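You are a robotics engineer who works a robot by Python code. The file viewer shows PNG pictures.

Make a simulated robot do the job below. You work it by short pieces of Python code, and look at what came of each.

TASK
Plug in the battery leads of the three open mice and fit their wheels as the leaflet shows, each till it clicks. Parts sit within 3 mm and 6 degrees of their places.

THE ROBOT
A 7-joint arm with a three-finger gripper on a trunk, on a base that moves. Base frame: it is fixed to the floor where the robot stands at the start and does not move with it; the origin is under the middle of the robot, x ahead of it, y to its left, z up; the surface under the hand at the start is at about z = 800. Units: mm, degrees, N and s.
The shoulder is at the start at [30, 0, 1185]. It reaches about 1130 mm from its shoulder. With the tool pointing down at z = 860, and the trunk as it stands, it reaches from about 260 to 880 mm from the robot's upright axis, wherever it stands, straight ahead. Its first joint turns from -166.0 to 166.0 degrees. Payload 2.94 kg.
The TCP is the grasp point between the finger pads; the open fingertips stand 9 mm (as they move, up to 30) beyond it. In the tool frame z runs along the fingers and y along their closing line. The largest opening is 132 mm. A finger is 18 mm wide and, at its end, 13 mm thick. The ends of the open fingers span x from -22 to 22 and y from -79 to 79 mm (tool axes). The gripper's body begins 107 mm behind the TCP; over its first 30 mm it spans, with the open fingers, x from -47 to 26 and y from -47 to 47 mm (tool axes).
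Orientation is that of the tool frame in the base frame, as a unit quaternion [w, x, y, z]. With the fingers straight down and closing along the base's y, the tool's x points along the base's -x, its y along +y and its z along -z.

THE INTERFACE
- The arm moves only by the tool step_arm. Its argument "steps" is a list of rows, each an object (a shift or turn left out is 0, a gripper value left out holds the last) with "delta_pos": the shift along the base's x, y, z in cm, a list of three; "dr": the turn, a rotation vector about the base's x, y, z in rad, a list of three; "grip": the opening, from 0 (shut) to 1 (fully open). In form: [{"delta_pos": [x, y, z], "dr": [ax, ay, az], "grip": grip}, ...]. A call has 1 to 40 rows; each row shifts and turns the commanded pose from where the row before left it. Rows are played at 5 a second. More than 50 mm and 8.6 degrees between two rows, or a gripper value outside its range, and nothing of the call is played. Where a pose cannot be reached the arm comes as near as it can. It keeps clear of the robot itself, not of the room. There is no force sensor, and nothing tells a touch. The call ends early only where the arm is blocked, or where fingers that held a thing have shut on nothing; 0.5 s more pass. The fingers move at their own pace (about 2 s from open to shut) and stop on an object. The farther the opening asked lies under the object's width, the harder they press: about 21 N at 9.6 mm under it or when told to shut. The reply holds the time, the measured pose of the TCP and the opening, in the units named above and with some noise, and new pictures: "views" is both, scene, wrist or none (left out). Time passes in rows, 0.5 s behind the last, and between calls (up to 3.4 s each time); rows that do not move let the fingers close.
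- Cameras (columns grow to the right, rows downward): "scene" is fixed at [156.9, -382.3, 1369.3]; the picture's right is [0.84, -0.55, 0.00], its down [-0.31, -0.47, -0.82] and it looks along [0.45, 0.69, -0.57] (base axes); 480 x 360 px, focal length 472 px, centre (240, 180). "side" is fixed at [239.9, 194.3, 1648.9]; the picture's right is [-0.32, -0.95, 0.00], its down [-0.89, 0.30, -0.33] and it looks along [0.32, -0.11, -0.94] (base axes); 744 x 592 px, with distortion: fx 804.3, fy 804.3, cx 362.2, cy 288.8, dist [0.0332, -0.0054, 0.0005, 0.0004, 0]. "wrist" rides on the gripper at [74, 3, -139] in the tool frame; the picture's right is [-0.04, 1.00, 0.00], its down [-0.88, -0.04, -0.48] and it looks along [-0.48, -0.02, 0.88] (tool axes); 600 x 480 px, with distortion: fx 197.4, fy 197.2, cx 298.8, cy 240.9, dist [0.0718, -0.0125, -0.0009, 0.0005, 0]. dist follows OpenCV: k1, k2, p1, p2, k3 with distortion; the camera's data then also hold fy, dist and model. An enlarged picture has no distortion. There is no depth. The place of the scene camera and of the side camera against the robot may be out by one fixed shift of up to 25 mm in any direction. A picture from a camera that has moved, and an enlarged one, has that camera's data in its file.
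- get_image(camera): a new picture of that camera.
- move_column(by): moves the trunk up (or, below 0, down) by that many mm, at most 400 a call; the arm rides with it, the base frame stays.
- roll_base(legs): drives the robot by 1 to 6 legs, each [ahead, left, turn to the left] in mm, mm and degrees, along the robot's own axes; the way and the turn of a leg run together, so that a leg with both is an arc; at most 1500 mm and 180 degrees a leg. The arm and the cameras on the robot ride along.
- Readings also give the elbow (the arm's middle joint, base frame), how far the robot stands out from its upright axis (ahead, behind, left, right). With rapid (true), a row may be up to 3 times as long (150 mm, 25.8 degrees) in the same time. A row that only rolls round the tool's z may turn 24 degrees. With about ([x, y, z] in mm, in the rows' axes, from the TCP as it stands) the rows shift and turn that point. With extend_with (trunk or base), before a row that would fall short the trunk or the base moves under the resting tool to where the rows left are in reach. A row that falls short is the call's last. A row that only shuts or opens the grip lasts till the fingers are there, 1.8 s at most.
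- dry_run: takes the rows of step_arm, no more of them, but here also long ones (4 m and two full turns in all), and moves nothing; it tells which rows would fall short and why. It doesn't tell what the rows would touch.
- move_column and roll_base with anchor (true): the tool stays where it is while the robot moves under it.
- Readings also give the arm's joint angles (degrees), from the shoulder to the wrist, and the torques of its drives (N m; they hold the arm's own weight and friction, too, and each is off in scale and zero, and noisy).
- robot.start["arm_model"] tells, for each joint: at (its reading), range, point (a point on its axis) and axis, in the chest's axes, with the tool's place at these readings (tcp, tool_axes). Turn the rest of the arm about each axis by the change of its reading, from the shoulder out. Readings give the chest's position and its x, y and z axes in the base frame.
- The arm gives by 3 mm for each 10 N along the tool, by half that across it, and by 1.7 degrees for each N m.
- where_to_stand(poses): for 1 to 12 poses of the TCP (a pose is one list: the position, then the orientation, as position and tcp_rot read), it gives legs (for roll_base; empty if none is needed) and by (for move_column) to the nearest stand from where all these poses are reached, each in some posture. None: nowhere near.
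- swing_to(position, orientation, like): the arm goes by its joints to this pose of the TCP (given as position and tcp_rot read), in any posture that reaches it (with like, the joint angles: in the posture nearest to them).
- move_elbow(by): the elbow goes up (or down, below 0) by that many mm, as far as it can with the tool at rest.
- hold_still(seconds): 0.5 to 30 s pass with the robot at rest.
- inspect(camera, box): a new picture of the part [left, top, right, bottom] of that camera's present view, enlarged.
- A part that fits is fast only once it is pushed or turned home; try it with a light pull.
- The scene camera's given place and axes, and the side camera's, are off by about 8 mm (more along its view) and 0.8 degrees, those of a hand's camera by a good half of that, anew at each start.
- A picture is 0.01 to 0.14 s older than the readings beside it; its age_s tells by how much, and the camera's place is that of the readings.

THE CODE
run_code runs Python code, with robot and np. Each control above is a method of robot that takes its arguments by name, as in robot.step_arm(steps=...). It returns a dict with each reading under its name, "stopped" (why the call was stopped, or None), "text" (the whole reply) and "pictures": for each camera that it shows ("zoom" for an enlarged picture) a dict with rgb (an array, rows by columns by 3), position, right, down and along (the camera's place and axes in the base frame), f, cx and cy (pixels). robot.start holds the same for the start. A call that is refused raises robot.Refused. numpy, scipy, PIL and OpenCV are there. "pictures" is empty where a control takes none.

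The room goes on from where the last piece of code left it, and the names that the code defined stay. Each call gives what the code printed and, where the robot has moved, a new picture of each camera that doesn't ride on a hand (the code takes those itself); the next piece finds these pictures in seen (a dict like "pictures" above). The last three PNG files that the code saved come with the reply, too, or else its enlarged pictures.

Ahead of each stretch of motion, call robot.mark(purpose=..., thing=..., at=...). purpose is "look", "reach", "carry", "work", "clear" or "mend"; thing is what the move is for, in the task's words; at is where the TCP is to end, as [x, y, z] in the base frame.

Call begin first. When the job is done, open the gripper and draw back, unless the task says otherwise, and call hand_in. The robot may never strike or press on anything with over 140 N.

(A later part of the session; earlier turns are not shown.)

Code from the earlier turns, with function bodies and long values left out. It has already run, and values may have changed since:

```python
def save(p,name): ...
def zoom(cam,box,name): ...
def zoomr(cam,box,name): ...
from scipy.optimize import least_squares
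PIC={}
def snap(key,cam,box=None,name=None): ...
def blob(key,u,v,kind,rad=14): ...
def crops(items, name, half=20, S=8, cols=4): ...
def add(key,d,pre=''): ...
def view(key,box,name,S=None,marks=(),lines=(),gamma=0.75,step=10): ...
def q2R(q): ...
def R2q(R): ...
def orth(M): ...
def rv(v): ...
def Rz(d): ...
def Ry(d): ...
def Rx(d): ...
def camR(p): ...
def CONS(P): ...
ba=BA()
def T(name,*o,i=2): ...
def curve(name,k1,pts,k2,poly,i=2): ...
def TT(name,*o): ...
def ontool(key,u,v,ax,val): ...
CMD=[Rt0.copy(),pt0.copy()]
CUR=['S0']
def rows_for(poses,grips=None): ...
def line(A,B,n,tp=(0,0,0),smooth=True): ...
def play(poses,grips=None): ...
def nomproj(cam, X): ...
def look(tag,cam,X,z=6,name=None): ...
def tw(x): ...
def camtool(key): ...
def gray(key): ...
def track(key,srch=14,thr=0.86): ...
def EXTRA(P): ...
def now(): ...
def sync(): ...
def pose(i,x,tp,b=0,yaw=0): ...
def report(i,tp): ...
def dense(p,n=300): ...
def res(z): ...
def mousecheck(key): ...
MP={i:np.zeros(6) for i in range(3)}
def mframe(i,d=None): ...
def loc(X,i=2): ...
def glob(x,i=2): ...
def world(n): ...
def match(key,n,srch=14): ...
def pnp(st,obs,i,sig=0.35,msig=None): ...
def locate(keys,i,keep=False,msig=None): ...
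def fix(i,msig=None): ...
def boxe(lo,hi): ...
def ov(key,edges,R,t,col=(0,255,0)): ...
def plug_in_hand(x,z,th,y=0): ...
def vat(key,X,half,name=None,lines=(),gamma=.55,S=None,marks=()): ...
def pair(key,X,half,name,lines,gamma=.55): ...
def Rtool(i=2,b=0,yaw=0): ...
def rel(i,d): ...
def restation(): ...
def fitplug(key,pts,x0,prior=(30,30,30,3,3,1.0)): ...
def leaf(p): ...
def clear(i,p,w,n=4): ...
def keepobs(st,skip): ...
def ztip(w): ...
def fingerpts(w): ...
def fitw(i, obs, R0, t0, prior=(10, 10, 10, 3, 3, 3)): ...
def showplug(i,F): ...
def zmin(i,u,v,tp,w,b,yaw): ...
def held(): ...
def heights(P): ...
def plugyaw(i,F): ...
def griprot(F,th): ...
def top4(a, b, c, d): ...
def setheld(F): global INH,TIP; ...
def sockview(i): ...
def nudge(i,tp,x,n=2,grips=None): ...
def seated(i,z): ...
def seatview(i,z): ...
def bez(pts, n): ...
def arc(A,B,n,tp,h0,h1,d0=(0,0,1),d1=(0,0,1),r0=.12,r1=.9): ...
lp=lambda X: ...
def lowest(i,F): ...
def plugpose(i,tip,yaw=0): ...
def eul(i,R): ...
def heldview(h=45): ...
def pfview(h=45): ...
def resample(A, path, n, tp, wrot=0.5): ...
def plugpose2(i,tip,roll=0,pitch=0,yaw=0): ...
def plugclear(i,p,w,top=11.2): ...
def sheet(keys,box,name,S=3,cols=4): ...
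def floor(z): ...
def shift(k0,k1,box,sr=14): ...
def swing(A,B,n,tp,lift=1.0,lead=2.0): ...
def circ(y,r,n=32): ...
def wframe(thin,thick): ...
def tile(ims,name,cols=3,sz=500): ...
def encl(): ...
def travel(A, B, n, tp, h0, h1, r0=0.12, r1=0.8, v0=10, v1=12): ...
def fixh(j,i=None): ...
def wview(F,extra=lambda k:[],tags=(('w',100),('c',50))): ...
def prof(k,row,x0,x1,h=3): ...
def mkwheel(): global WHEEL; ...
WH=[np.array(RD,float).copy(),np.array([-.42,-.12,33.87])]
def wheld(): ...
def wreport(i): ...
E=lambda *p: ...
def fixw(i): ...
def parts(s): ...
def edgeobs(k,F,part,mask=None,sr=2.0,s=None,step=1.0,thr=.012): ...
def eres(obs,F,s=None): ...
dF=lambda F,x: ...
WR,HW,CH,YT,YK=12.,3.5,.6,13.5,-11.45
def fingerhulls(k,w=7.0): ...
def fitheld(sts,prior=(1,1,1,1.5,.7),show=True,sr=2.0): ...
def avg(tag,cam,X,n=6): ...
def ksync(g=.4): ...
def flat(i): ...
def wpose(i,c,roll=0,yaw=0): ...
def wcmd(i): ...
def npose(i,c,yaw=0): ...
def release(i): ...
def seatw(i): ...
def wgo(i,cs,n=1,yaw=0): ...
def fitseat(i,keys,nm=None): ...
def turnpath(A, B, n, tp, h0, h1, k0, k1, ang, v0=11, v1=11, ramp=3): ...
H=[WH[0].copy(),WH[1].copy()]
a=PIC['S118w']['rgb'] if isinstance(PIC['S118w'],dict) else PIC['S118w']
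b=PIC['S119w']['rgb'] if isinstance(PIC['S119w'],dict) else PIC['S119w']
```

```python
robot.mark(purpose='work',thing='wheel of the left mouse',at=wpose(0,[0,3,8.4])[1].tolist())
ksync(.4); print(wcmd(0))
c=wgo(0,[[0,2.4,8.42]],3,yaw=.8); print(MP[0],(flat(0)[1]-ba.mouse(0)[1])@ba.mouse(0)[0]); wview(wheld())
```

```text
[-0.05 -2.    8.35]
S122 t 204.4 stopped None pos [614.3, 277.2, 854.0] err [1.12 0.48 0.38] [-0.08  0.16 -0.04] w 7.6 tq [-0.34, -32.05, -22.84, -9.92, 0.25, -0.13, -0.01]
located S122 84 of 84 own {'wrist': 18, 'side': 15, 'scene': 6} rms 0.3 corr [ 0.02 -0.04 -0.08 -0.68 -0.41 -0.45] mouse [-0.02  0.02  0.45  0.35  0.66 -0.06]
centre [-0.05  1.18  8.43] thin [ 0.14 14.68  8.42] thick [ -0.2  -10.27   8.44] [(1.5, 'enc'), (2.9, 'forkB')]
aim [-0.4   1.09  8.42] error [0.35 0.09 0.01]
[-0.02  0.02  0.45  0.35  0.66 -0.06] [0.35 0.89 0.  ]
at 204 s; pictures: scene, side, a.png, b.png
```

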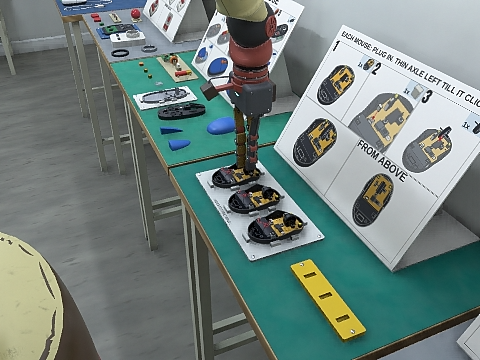

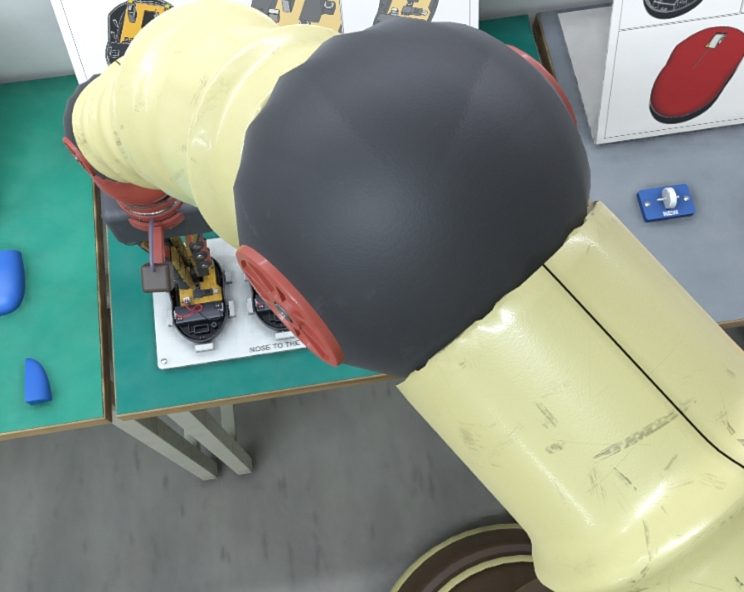

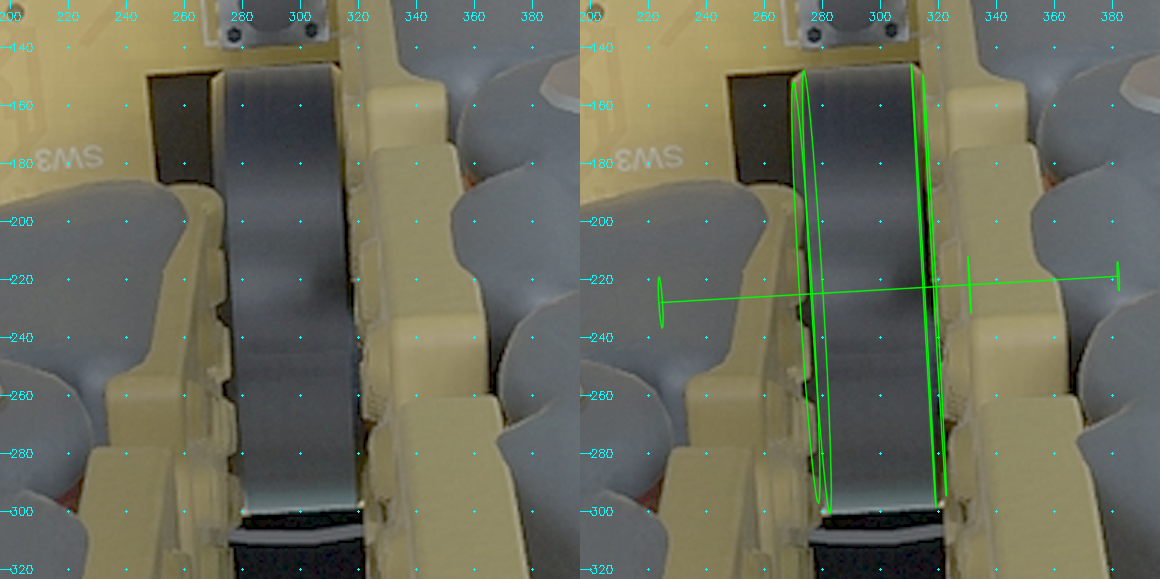

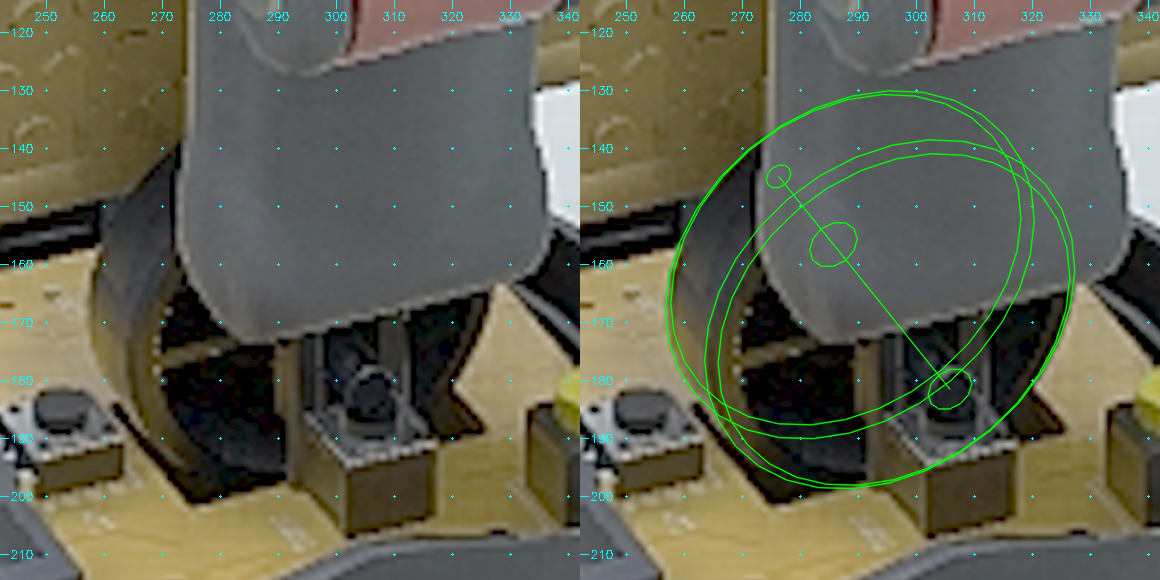

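```python
ksync(.4); B=npose(0,[0.05,7.8,7.8],2.7)
play(line((CMD[0].copy(),CMD[1].copy()),B,3,WH[1])); fixw(0); print('aim',wcmd(0),MP[0]); H=[WH[0].copy(),WH[1].copy()]; fitheld([CUR[0]]); wreport(0); WH[0],WH[1]=H
```

```text
S123 t 205.3 stopped None pos [614.0, 279.3, 854.9] err [-0.28 -3.15  1.9 ] [-0.9   0.06 -0.2 ] w 6.7 tq [-6.99, -30.95, -23.28, -11.18, 2.26, -1.42, 0.06]
located S123 87 of 87 own {'wrist': 19, 'side': 14, 'scene': 7} rms 0.35 corr [ 0.12 -0.05  0.03 -0.5  -0.58 -0.63] mouse [-1.53  0.03  3.55  0.16  0.07  0.64]
centre [-0.05  1.37  8.51] thin [ 0.19 14.87  8.68] thick [ -0.25 -10.07   8.36] [(1.7, 'enc'), (2.8, 'forkB')]
aim [0.31 5.86 7.8 ] [-1.53  0.03  3.55  0.16  0.07  0.64]
in hand [ 0.24 -0.45 34.88] axis (deg) [0.5  2.06] median res 0.25 308
centre [0.03 1.21 8.28] thin [ 0.15 14.71  8.25] thick [ -0.06 -10.24   8.31] [(1.7, 'enc'), (2.8, 'forkB')]
at 205 s; pictures: scene, side, a.png, b.png
```

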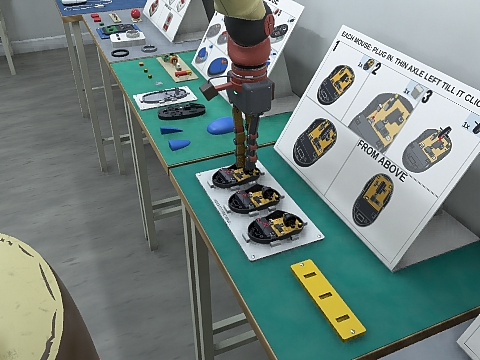

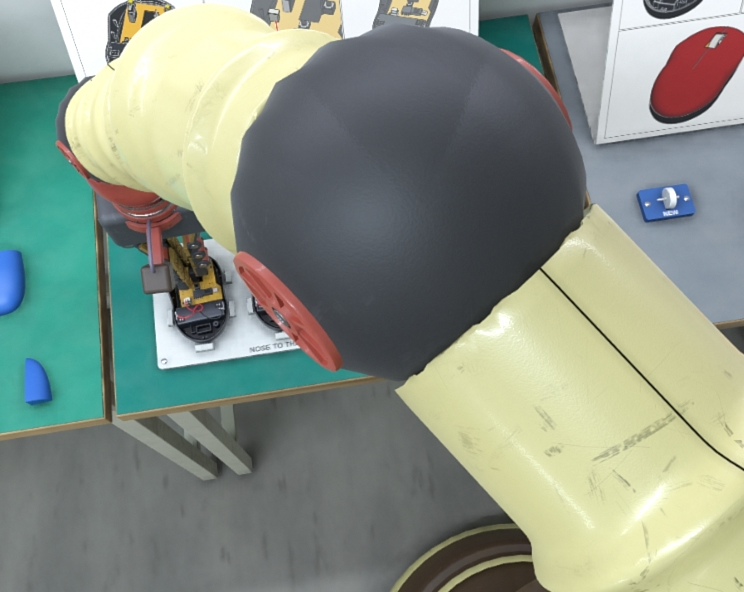

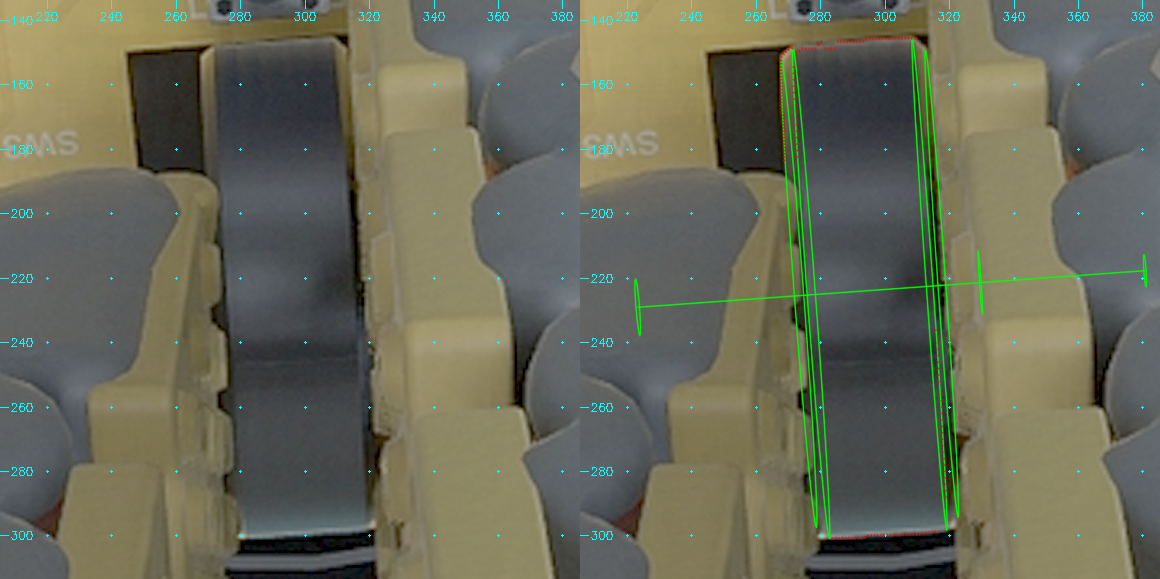

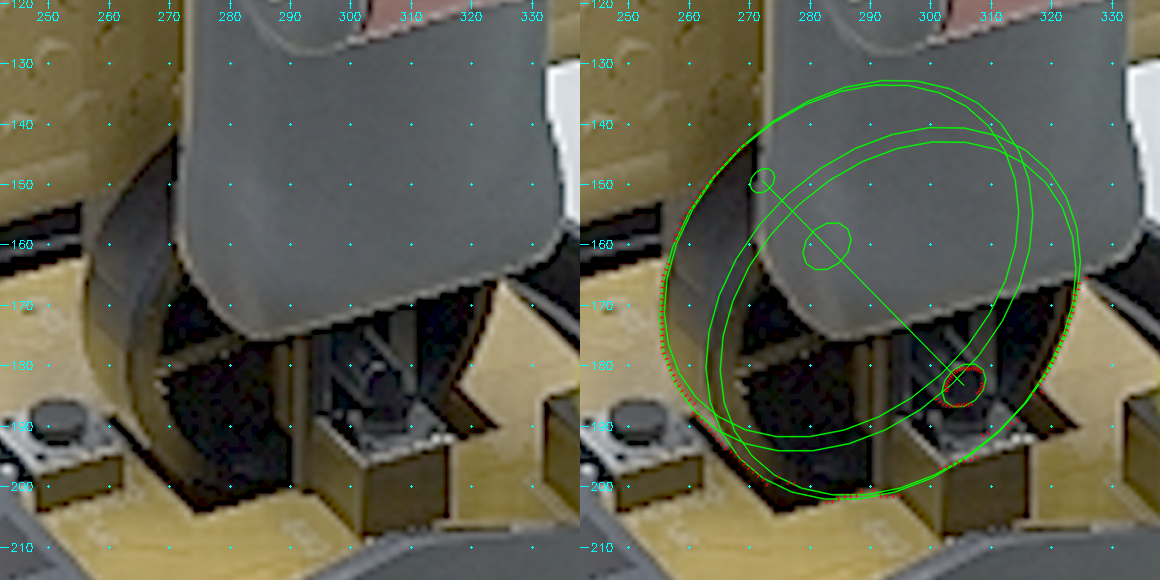

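```python
ax=np.array([np.radians(.3),1,np.radians(1.55)]); ax/=np.linalg.norm(ax); WH[0]=rv(np.cross(WH[0][:,1],ax))@WH[0]; WH[1]=np.array([.26,-.38,34.8])
B=npose(0,[0.0,-.1,8.1])
play(line((CMD[0].copy(),CMD[1].copy()),B,4,WH[1])); fixw(0); print('aim',wcmd(0),MP[0],(flat(0)[1]-ba.mouse(0)[1])@ba.mouse(0)[0]); fitheld([CUR[0]]); wreport(0)
```

```text
S124 t 206.4 stopped None pos [613.0, 274.7, 854.9] err [0.19 0.17 1.47] [-0.01  0.19 -0.02] w 7.4 tq [1.62, -31.27, -22.33, -8.47, -0.18, 0.4, -0.15]
located S124 85 of 85 own {'wrist': 21, 'side': 14, 'scene': 5} rms 0.32 corr [-0.11 -0.19  0.13 -0.65  0.59 -0.76] mouse [-0.97 -0.05 -0.04 -0.6  -0.91  0.41]
centre [0.03 1.29 8.4 ] thin [-0.   14.79  8.6 ] thick [  0.07 -10.16   8.23] [(1.9, 'enc'), (2.8, 'forkB')]
aim [0.59 0.84 8.1 ] [-0.97 -0.05 -0.04 -0.6  -0.91  0.41] [-0.6  -0.94  0.  ]
in hand [ 0.25 -0.41 34.93] axis (deg) [0.76 2.46] median res 0.25 291
centre [0.04 1.27 8.27] thin [-0.1  14.77  8.26] thick [  0.17 -10.18   8.28] [(1.9, 'enc'), (2.8, 'forkB')]
at 206 s; pictures: scene, side, a.png, b.png
```

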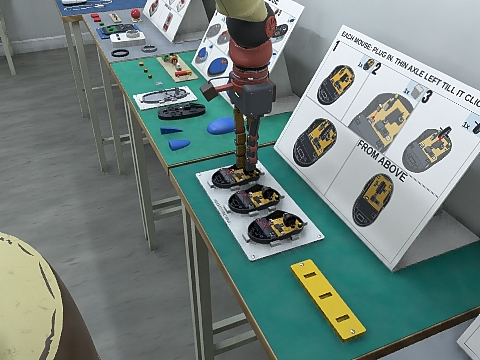

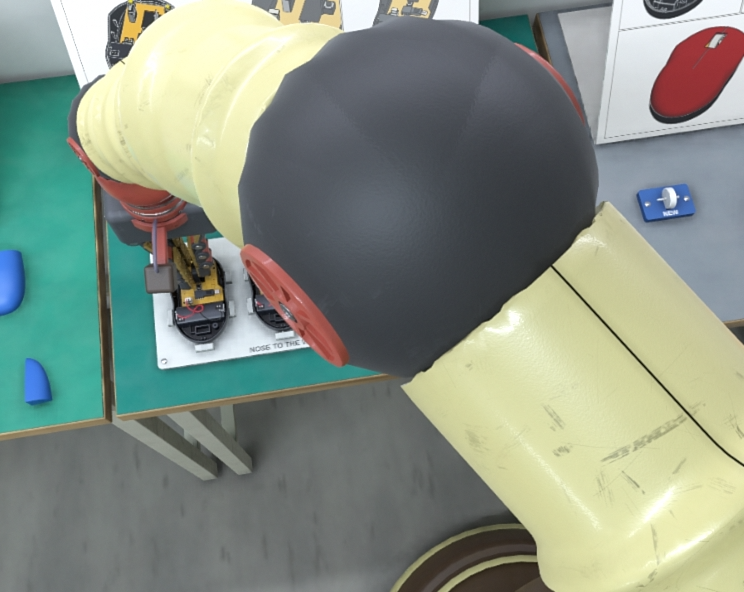

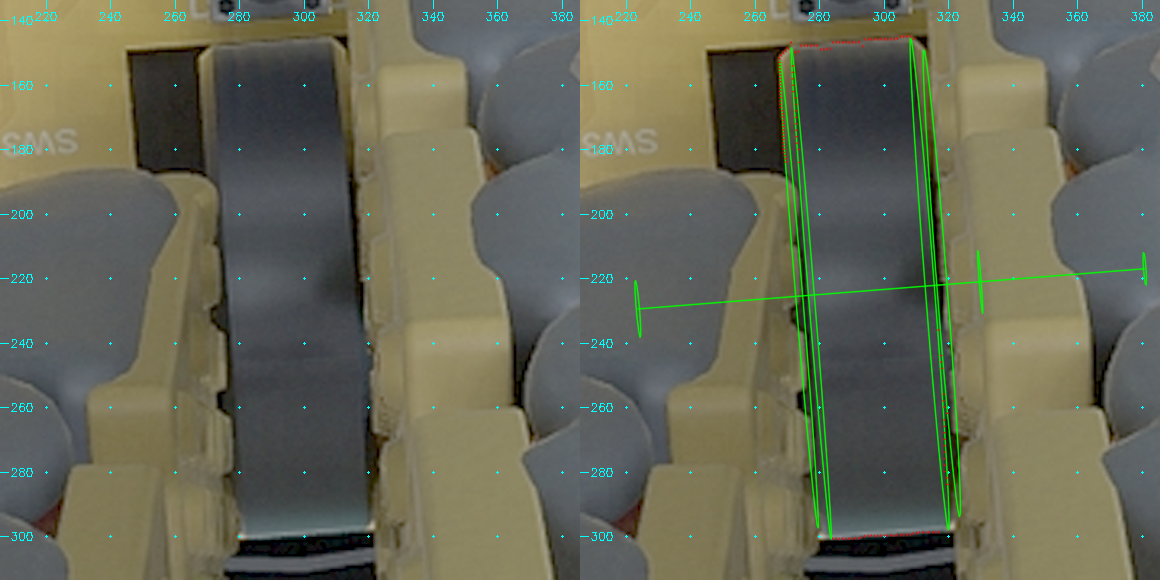

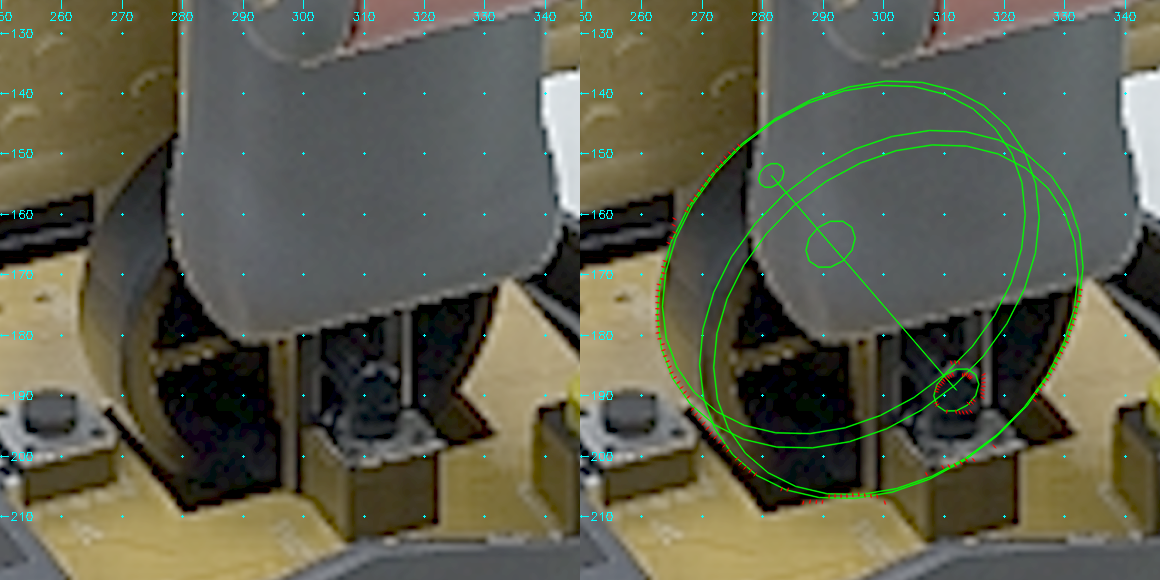

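```python
robot.mark(purpose='clear',thing='wheel of the left mouse',at=(CMD[1]+[0,0,14]).tolist())
ksync(.6); A=(CMD[0].copy(),CMD[1]+ba.mouse(0)[0]@np.array([0,.6,0]))
play([A,A],[None,12.5]); ks=fixw(0); print(MP[0]); F=fitseat(0,[CUR[0]+'w',CUR[0]+'c'],'a.png'); R,t=now(); print('in tool',(F[1]-t)@R)
```

```text
S125 t 207.4 stopped None pos [613.1, 274.3, 854.7] err [ 0.47 -1.28  0.84] [ 0.38 -0.07 -0.09] w 12.4 tq [0.08, -32.76, -22.6, -8.97, 0.01, -0.1, -0.05]
located S125 88 of 88 own {'wrist': 20, 'side': 15, 'scene': 3} rms 0.33 corr [-0.1  -0.04 -0.09 -0.58  0.37 -0.7 ] mouse [ 0.01  0.05  0.96 -0.56  0.37 -0.04]
centre [ 0.29 -0.77  8.61] thin [ 0.43 12.72  8.45] thick [  0.17 -12.22   8.75] [(2.4, 'enc'), (7.0, 'sw2')]
[ 0.01  0.05  0.96 -0.56  0.37 -0.04]
m0 centre [-0.37  0.28  9.07] thin [ 0.24 13.75  8.47] thick [ -0.89 -11.15   9.58] 105 0.36
in tool [ 0.93  0.64 34.49]
at 207 s; pictures: scene, side, a.png
```

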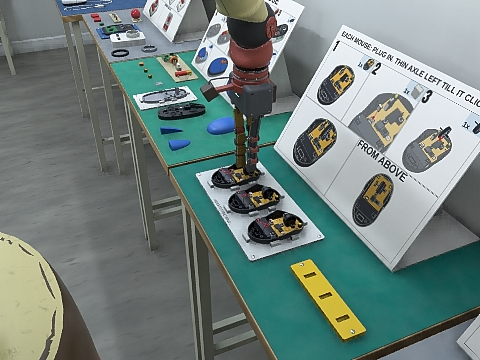

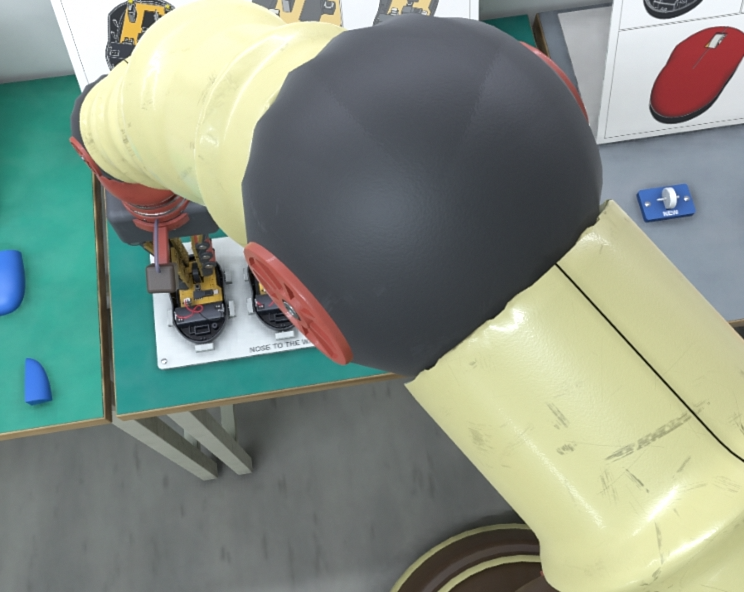

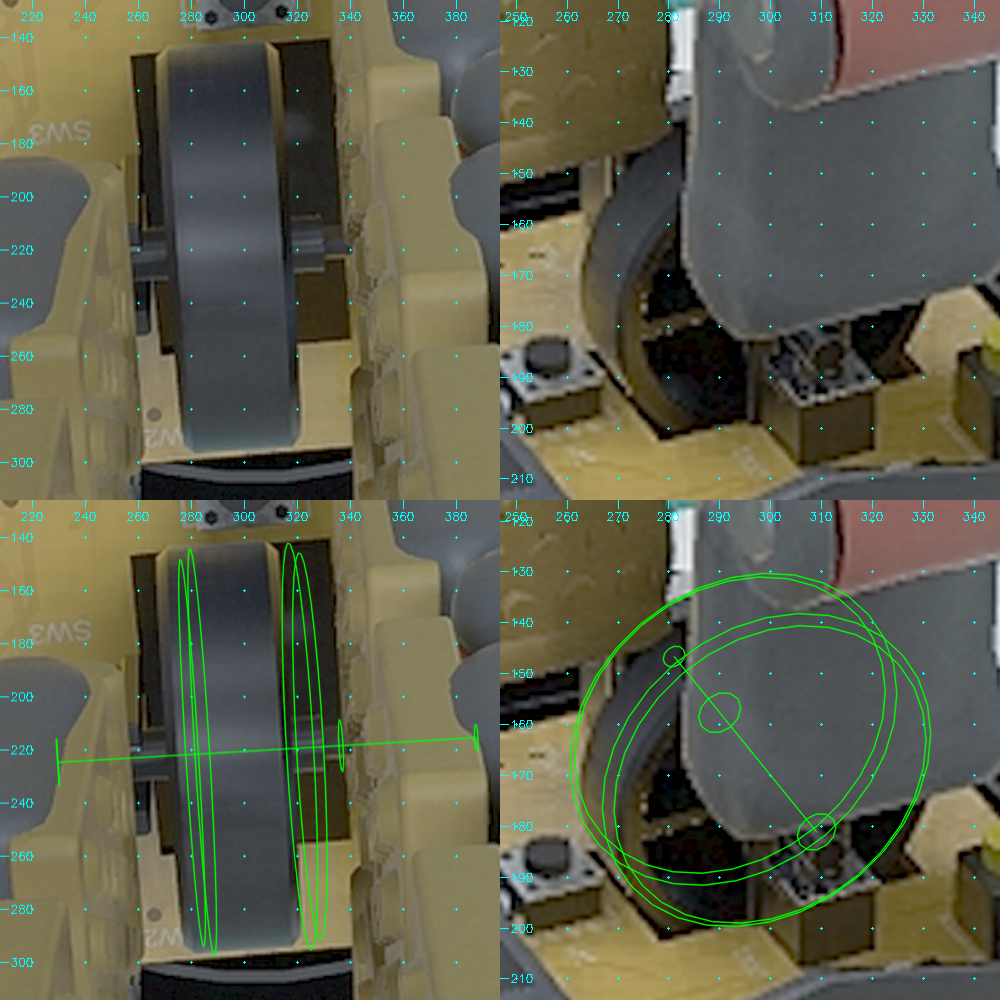

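```python
def fitwheel(i,keys,c0,nm=None):
    F=(mframe(i)[0],glob(c0,i))
    for it in range(4):
        O=[o for kk in keys for part in('body','thin','thick') for o in edgeobs(kk,F,part,sr=2.25 if it<2 else 1.5,step=2 if part=='body' else 1,thr=.04)]
        rr=least_squares(lambda x:eres(O,dF(F,x)),np.zeros(5),loss='cauchy',f_scale=.3); F=dF(F,rr.x)
    print('m%d'%i,'centre',loc(F[1],i),'thin',loc(F[1]+YT*F[0][:,1],i),'thick',loc(F[1]+YK*F[0][:,1],i),len(O),round(float(np.median(abs(rr.fun))),2))
    if nm:
        hs=[1.25*np.linalg.norm(ba.proj(kk,F[1]+12*F[0][:,0])-ba.proj(kk,F[1]))+8 for kk in keys]
        tile([vat(kk,F[1],h,None,(),.55,S=250/h) for kk,h in zip(keys,hs)]+[vat(kk,F[1],h,None,ov(kk,WHEEL,*F),.55,S=250/h) for kk,h in zip(keys,hs)],nm,len(keys))
    return F
F0=fitwheel(0,[CUR[0]+'w',CUR[0]+'c',CUR[0]+'s'],[0,-1.35,8.2],'a.png'); R,t=now(); print('in tool',(F0[1]-t)@R,np.degrees((R.T@F0[0])[[0,2],1]))
print(wcmd(0),(flat(0)[1]-ba.mouse(0)[1])@ba.mouse(0)[0])
```

```text
m0 centre [-0.4  -1.48  9.2 ] thin [-0.13 12.02  9.21] thick [ -0.63 -12.93   9.19] 243 0.25
in tool [ 0.92 -1.11 34.31] [0.24 1.72]
[ 0.24 -0.04  8.4 ] [-0.57  0.87  0.  ]
at 207 s; pictures: a.png
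```

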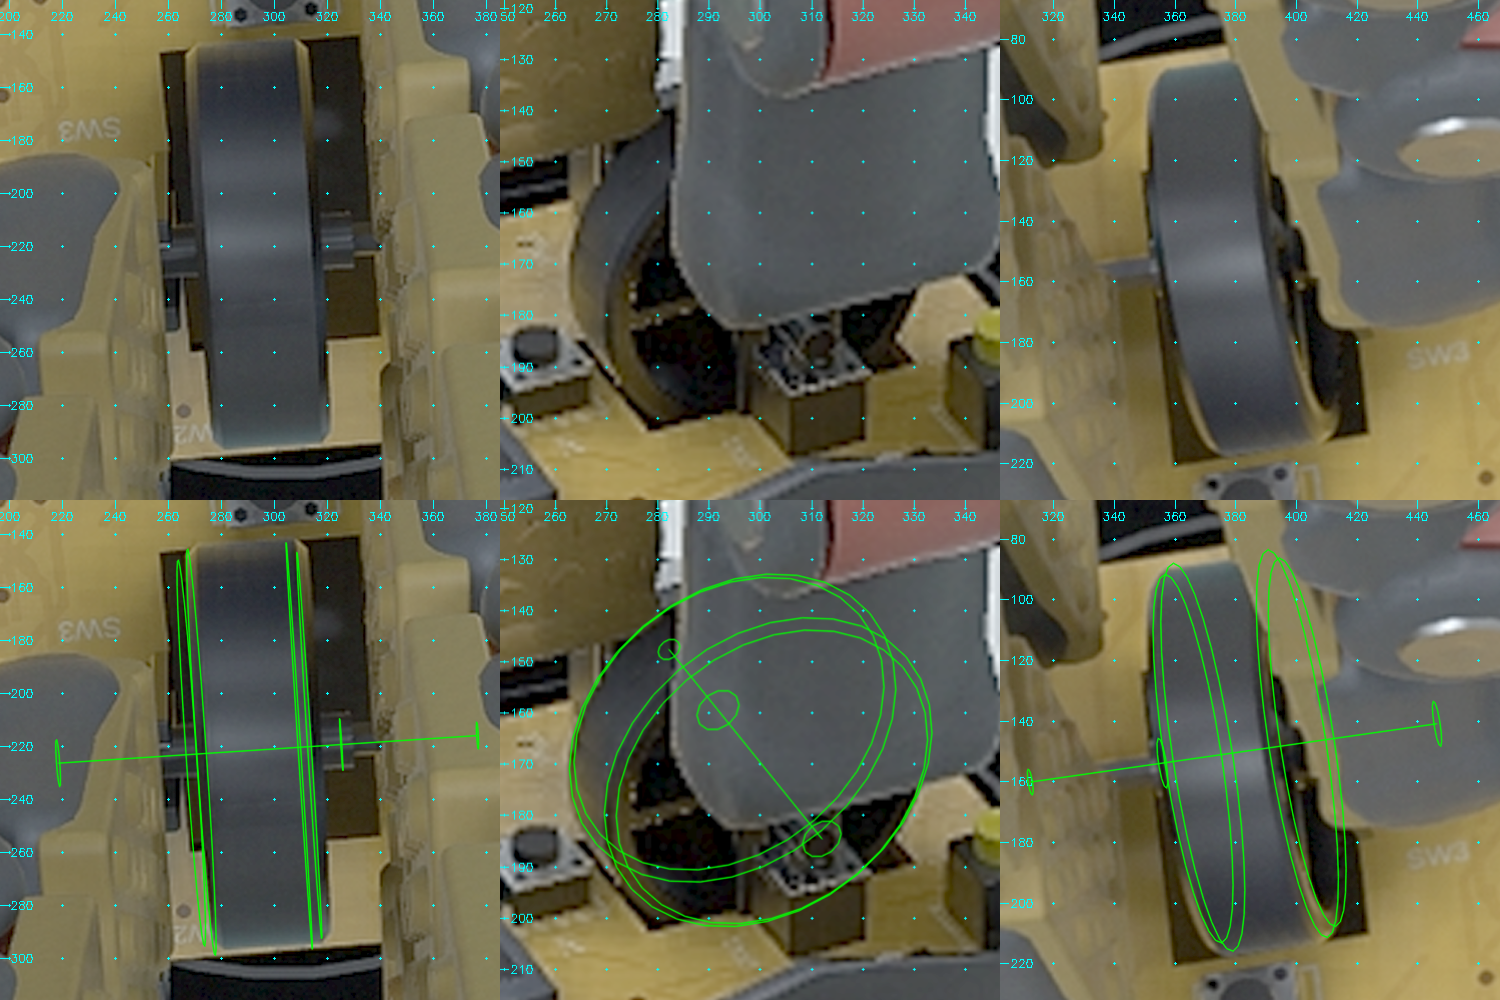

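```python
F0=fitwheel(0,[CUR[0]+'w',CUR[0]+'c',CUR[0]+'s'],[-.3,-.75,8.5],'a.png'); R,t=now(); print('in tool',(F0[1]-t)@R,np.degrees((R.T@F0[0])[[0,2],1]))
```

```text
m0 centre [-0.39 -0.94  8.33] thin [-0.12 12.56  8.29] thick [ -0.63 -12.38   8.36] 302 0.24
in tool [ 0.93 -0.6  35.2 ] [0.19 1.92]
at 207 s; pictures: a.png
```

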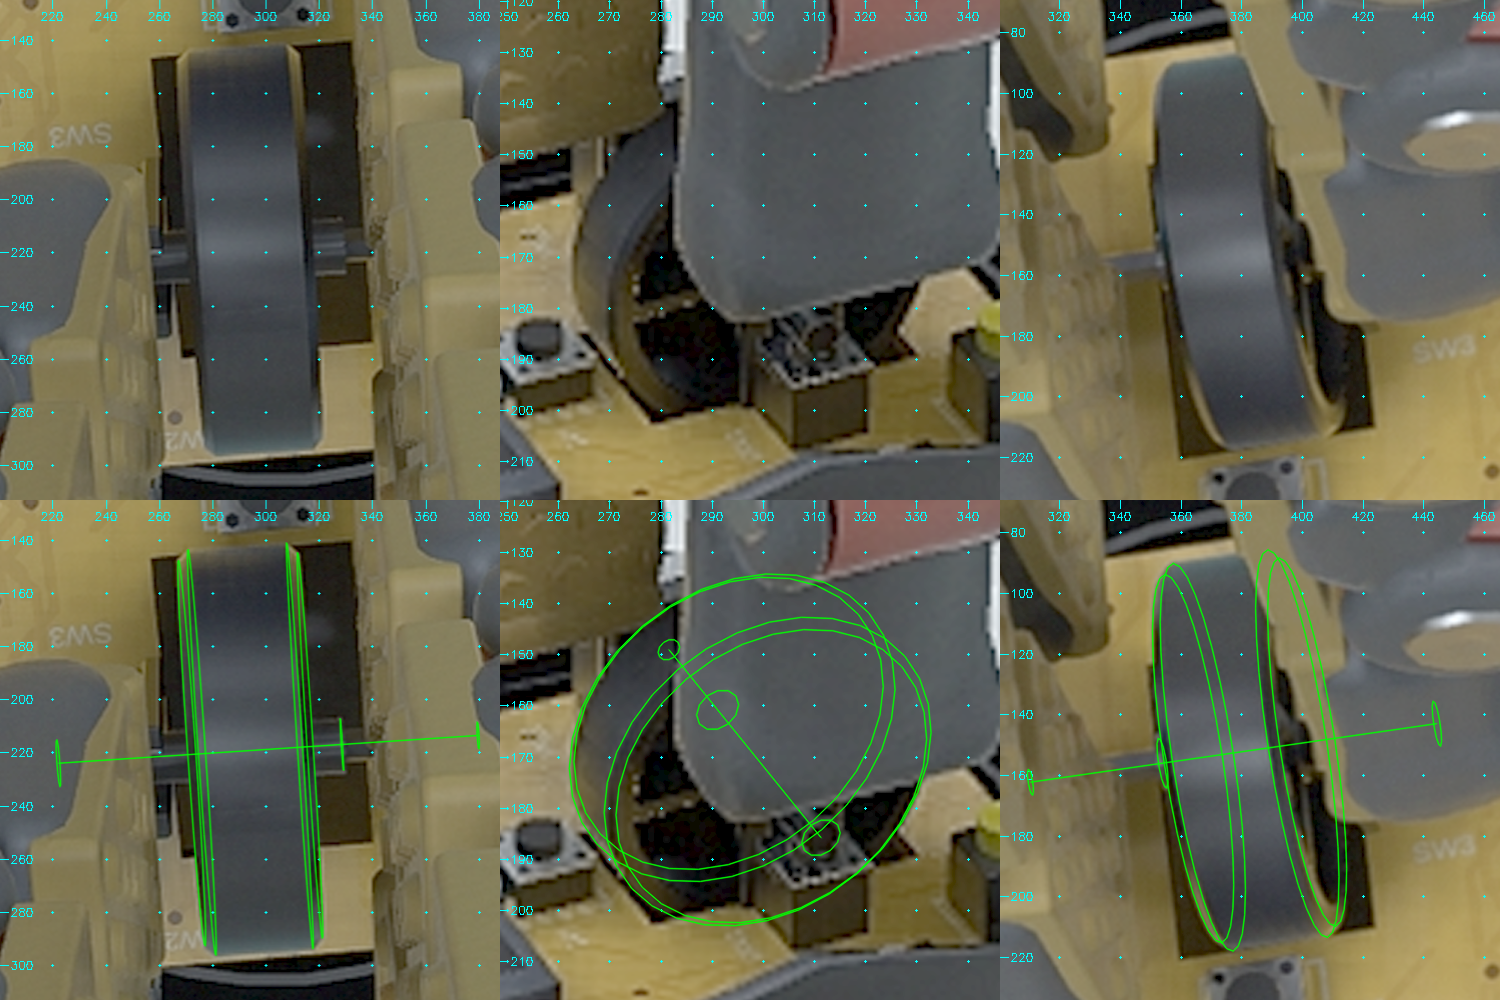

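```python
robot.mark(purpose='mend',thing='wheel of the left mouse',at=wpose(0,[0,1.2,8.4])[1].tolist())
ax=np.array([np.radians(.3),1,np.radians(2.0)]); ax/=np.linalg.norm(ax); WH[0]=rv(np.cross(WH[0][:,1],ax))@WH[0]; WH[1]=np.array([.3,-.35,34.9])
ksync(.5); print(wcmd(0)); B=wpose(0,[-.39,-.94,8.33],yaw=-.6)
play([B,B],[None,0]); fixw(0); R,t=now(); WH[1]=(F0[1]-t)@R; print(WH[1]); WH[1][1]=-.35; fitheld([CUR[0]]); wreport(0); print(MP[0],wcmd(0))
```

```text
[ 0.22 -0.35  8.5 ]
S126 t 208.3 stopped None pos [612.1, 273.3, 854.1] err [ 0.22 -1.1   0.35] [-0.37  0.02  0.08] w 7.2 tq [0.18, -32.01, -22.59, -9.1, 0.09, -0.05, 0.0]
located S126 87 of 88 own {'wrist': 19, 'side': 11, 'scene': 5} rms 0.3 corr [ 0.08  0.   -0.03 -0.79  0.2  -0.22] mouse [ 0.02  0.02  0.92 -0.56  0.35 -0.03]
centre [-0.81 -2.05  8.49] thin [-0.69 11.45  8.42] thick [ -0.91 -13.5    8.55] [(3.4, 'enc'), (3.9, 'forkF')]
[-0.1   0.8  35.13]
in hand [-0.57 -0.61 34.68] axis (deg) [0.58 3.48] median res 0.23 249
centre [ 0.06 -2.32  8.71] thin [ 0.12 11.17  8.29] thick [  0.02 -13.76   9.07] [(3.4, 'enc'), (3.9, 'forkF')]
[ 0.02  0.02  0.92 -0.56  0.35 -0.03] [ 0.48 -1.17  8.54]
at 208 s; pictures: scene, side, a.png, b.png
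```

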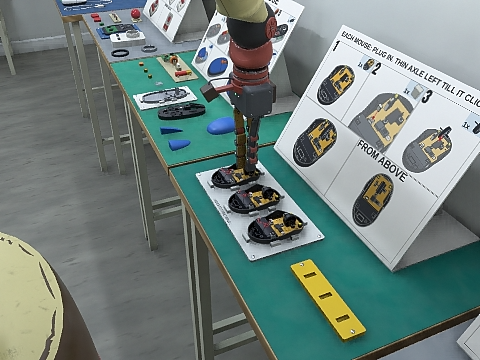

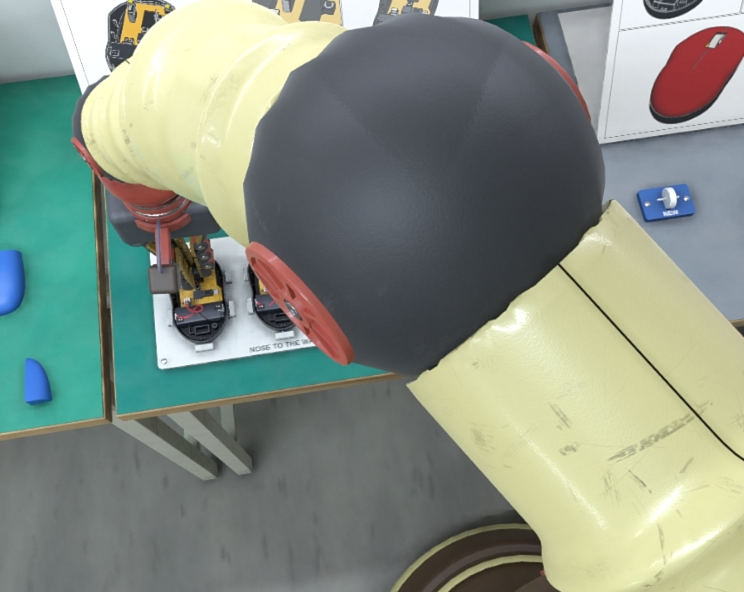

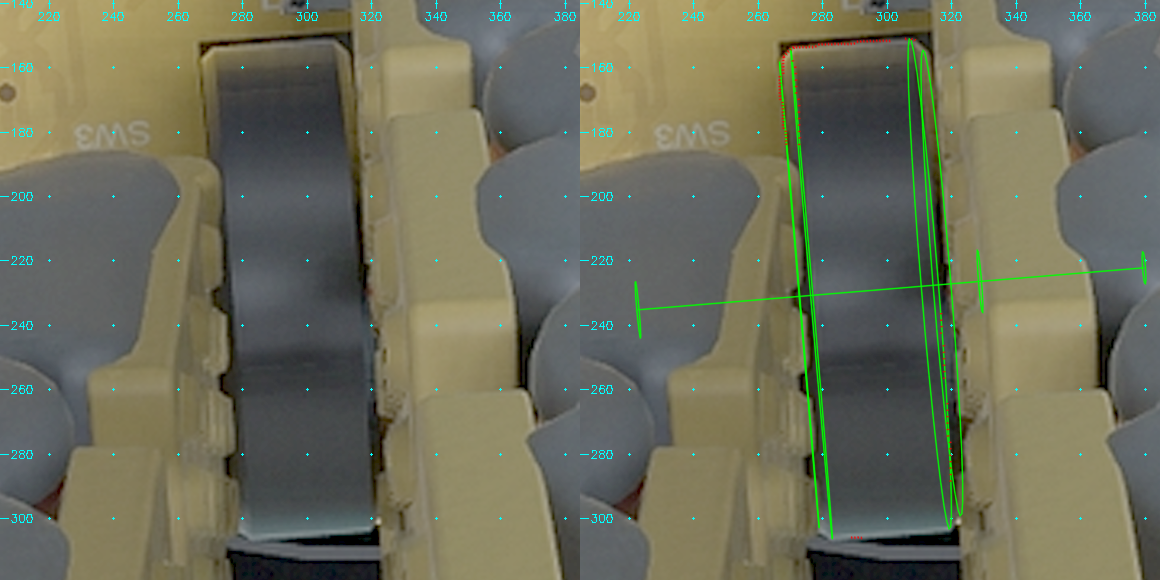

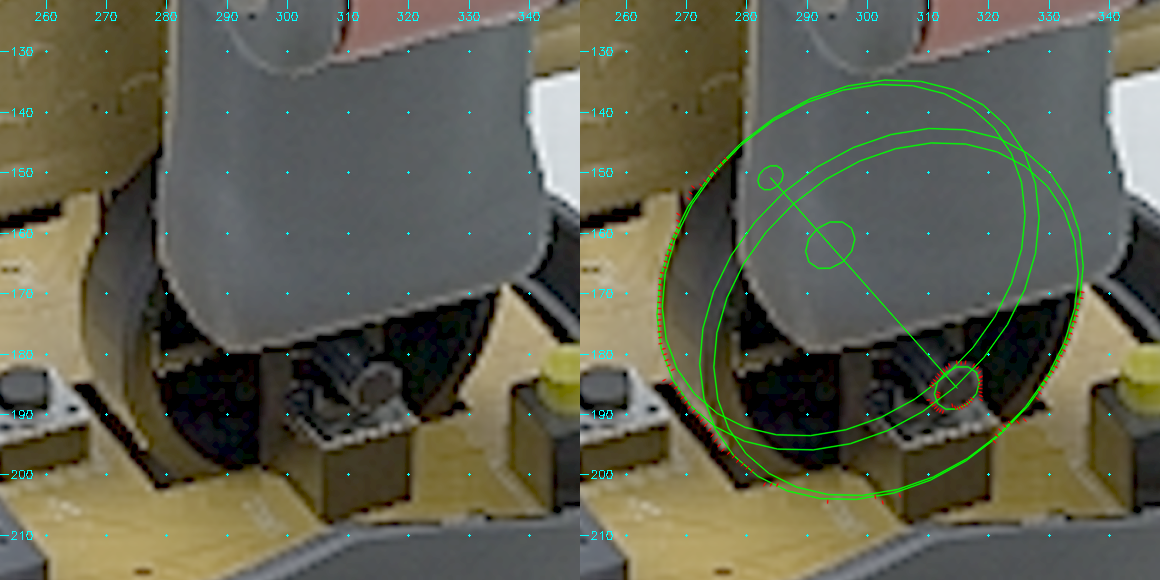

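```python
fitheld([CUR[0]],show=False); wreport(0)
a=np.degrees(WH[0][[0,2],1]); ax=np.array([np.radians(a[0]),1,np.radians(a[1]-.35)]); ax/=np.linalg.norm(ax); WH[0]=rv(np.cross(WH[0][:,1],ax))@WH[0]
ksync(.6); print(wcmd(0))
c=wgo(0,[[-.12,-2.35,11.5]],2); print(MP[0]); H=[WH[0].copy(),WH[1].copy()]; fitheld([CUR[0]]); wreport(0)
```

```text
in hand [-0.58 -0.61 34.59] axis (deg) [0.42 3.53] median res 0.25 287
centre [ 0.07 -2.32  8.8 ] thin [ 0.16 11.17  8.37] thick [ -0.01 -13.77   9.16] [(3.4, 'enc'), (3.9, 'forkF')]
[ 0.24 -1.87  8.71]
S127 t 209.1 stopped None pos [610.6, 273.3, 855.9] err [-0.4   0.68 -0.7 ] [ 0.05 -0.17 -0.03] w 7.2 tq [0.31, -32.0, -22.67, -9.83, 0.12, -0.07, -0.15]
located S127 85 of 86 own {'wrist': 17, 'side': 11, 'scene': 5} rms 0.29 corr [ 0.01 -0.03  0.1  -0.36 -0.3   0.05] mouse [ 0.16 -1.36  0.46 -0.86  0.01  1.11]
centre [-0.27 -1.44  9.05] thin [-0.4  12.06  9.03] thick [ -0.17 -12.89   9.06] [(3.4, 'forkB'), (3.4, 'forkF')]
aim [ 0.2  -1.78 11.5 ] error [-0.47  0.33 -2.45]
[ 0.16 -1.36  0.46 -0.86  0.01  1.11]
in hand [-0.62 -0.55 34.49] axis (deg) [0.74 3.18] median res 0.35 277
centre [-0.23 -1.39  9.15] thin [-0.43 12.11  9.13] thick [ -0.06 -12.84   9.16] [(3.4, 'forkB'), (3.4, 'forkF')]
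at 209 s; pictures: scene, side, a.png, b.png
```

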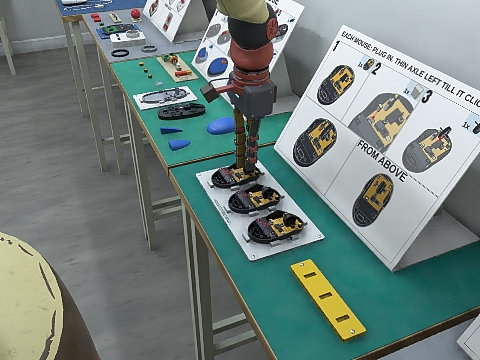

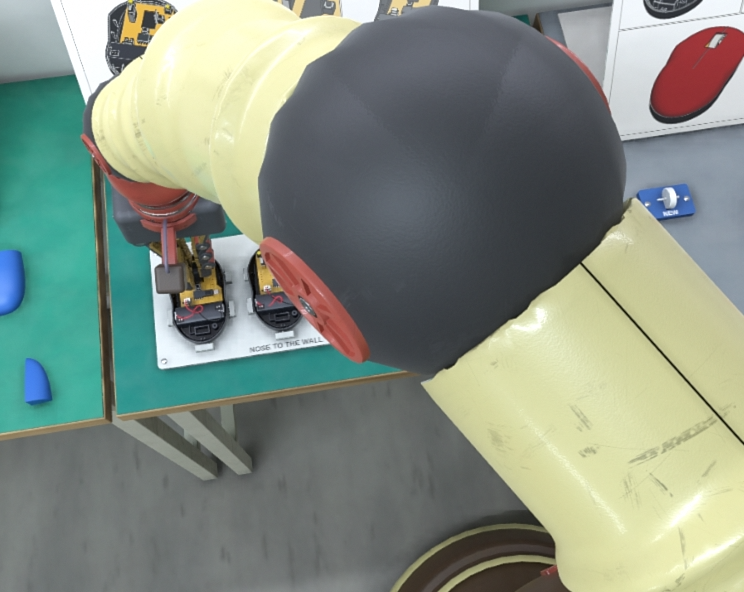

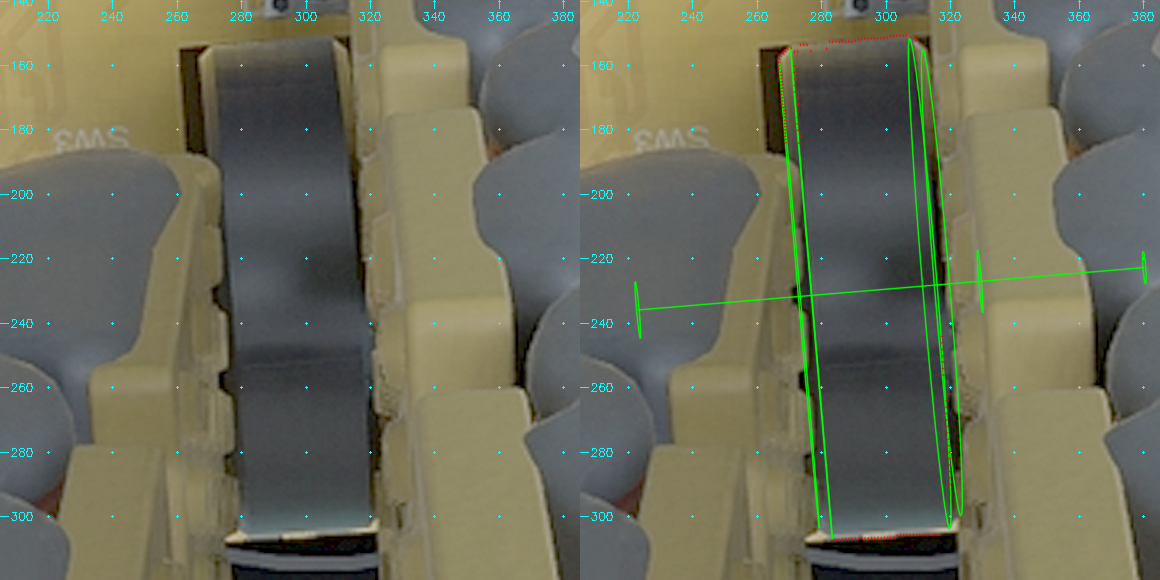

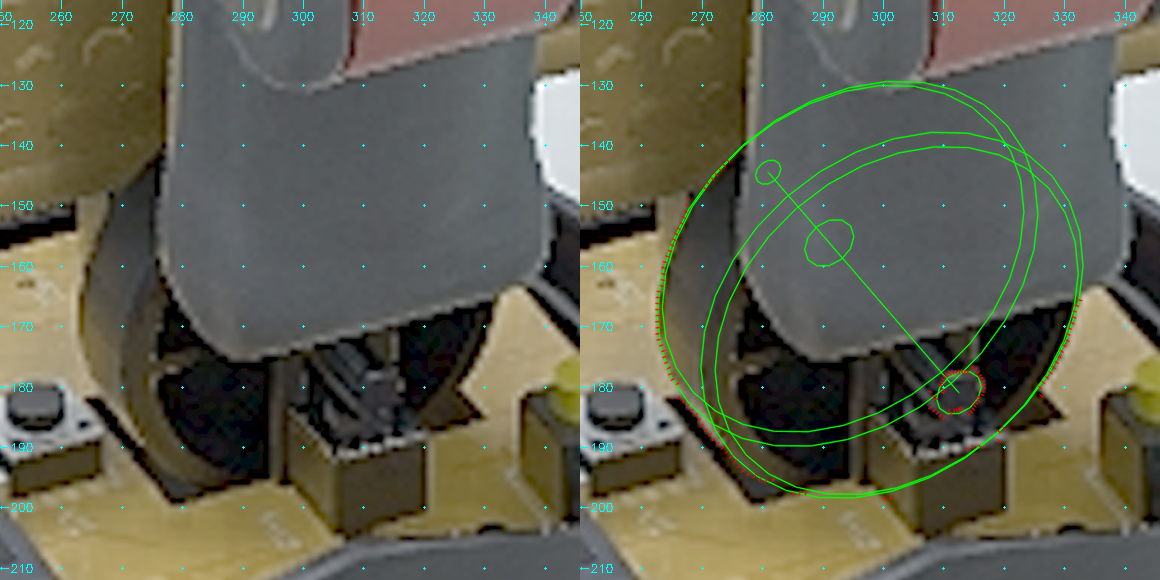

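```python
WH[0],WH[1]=H; ksync(.5); print(wcmd(0))
c=wgo(0,[[0.1,-.6,8.6],[0.2,2.3,8.4]],2,yaw=.3); print(MP[0],(flat(0)[1]-ba.mouse(0)[1])@ba.mouse(0)[0]); fitheld([CUR[0]]); wreport(0)
```

```text
[-0.15 -1.62 11.18]
S128 t 210.3 stopped None pos [612.8, 275.7, 853.4] err [ 1.16 -0.95 -0.1 ] [0.07 0.06 0.02] w 7.2 tq [-0.43, -32.84, -22.29, -9.48, 0.07, -0.1, -0.04]
located S128 83 of 83 own {'wrist': 19, 'side': 14, 'scene': 4} rms 0.33 corr [-0.07 -0.01  0.03 -0.89  0.75  0.42] mouse [-0.03 -0.02  1.32 -0.25  0.55  0.21]
centre [-0.13  1.15  8.5 ] thin [-0.01 14.65  8.51] thick [ -0.24 -10.3    8.49] [(1.9, 'enc'), (2.6, 'forkB')]
aim [-0.39  1.31  8.4 ] error [ 0.26 -0.16  0.1 ]
[-0.03 -0.02  1.32 -0.25  0.55  0.21] [-0.26  1.25  0.  ]
in hand [-0.68 -0.53 34.72] axis (deg) [0.67 3.03] median res 0.25 282
centre [-0.02  1.23  8.37] thin [ 0.04 14.73  8.41] thick [ -0.08 -10.22   8.34] [(1.9, 'enc'), (2.6, 'forkB')]
at 211 s; pictures: scene, side, a.png, b.png
```

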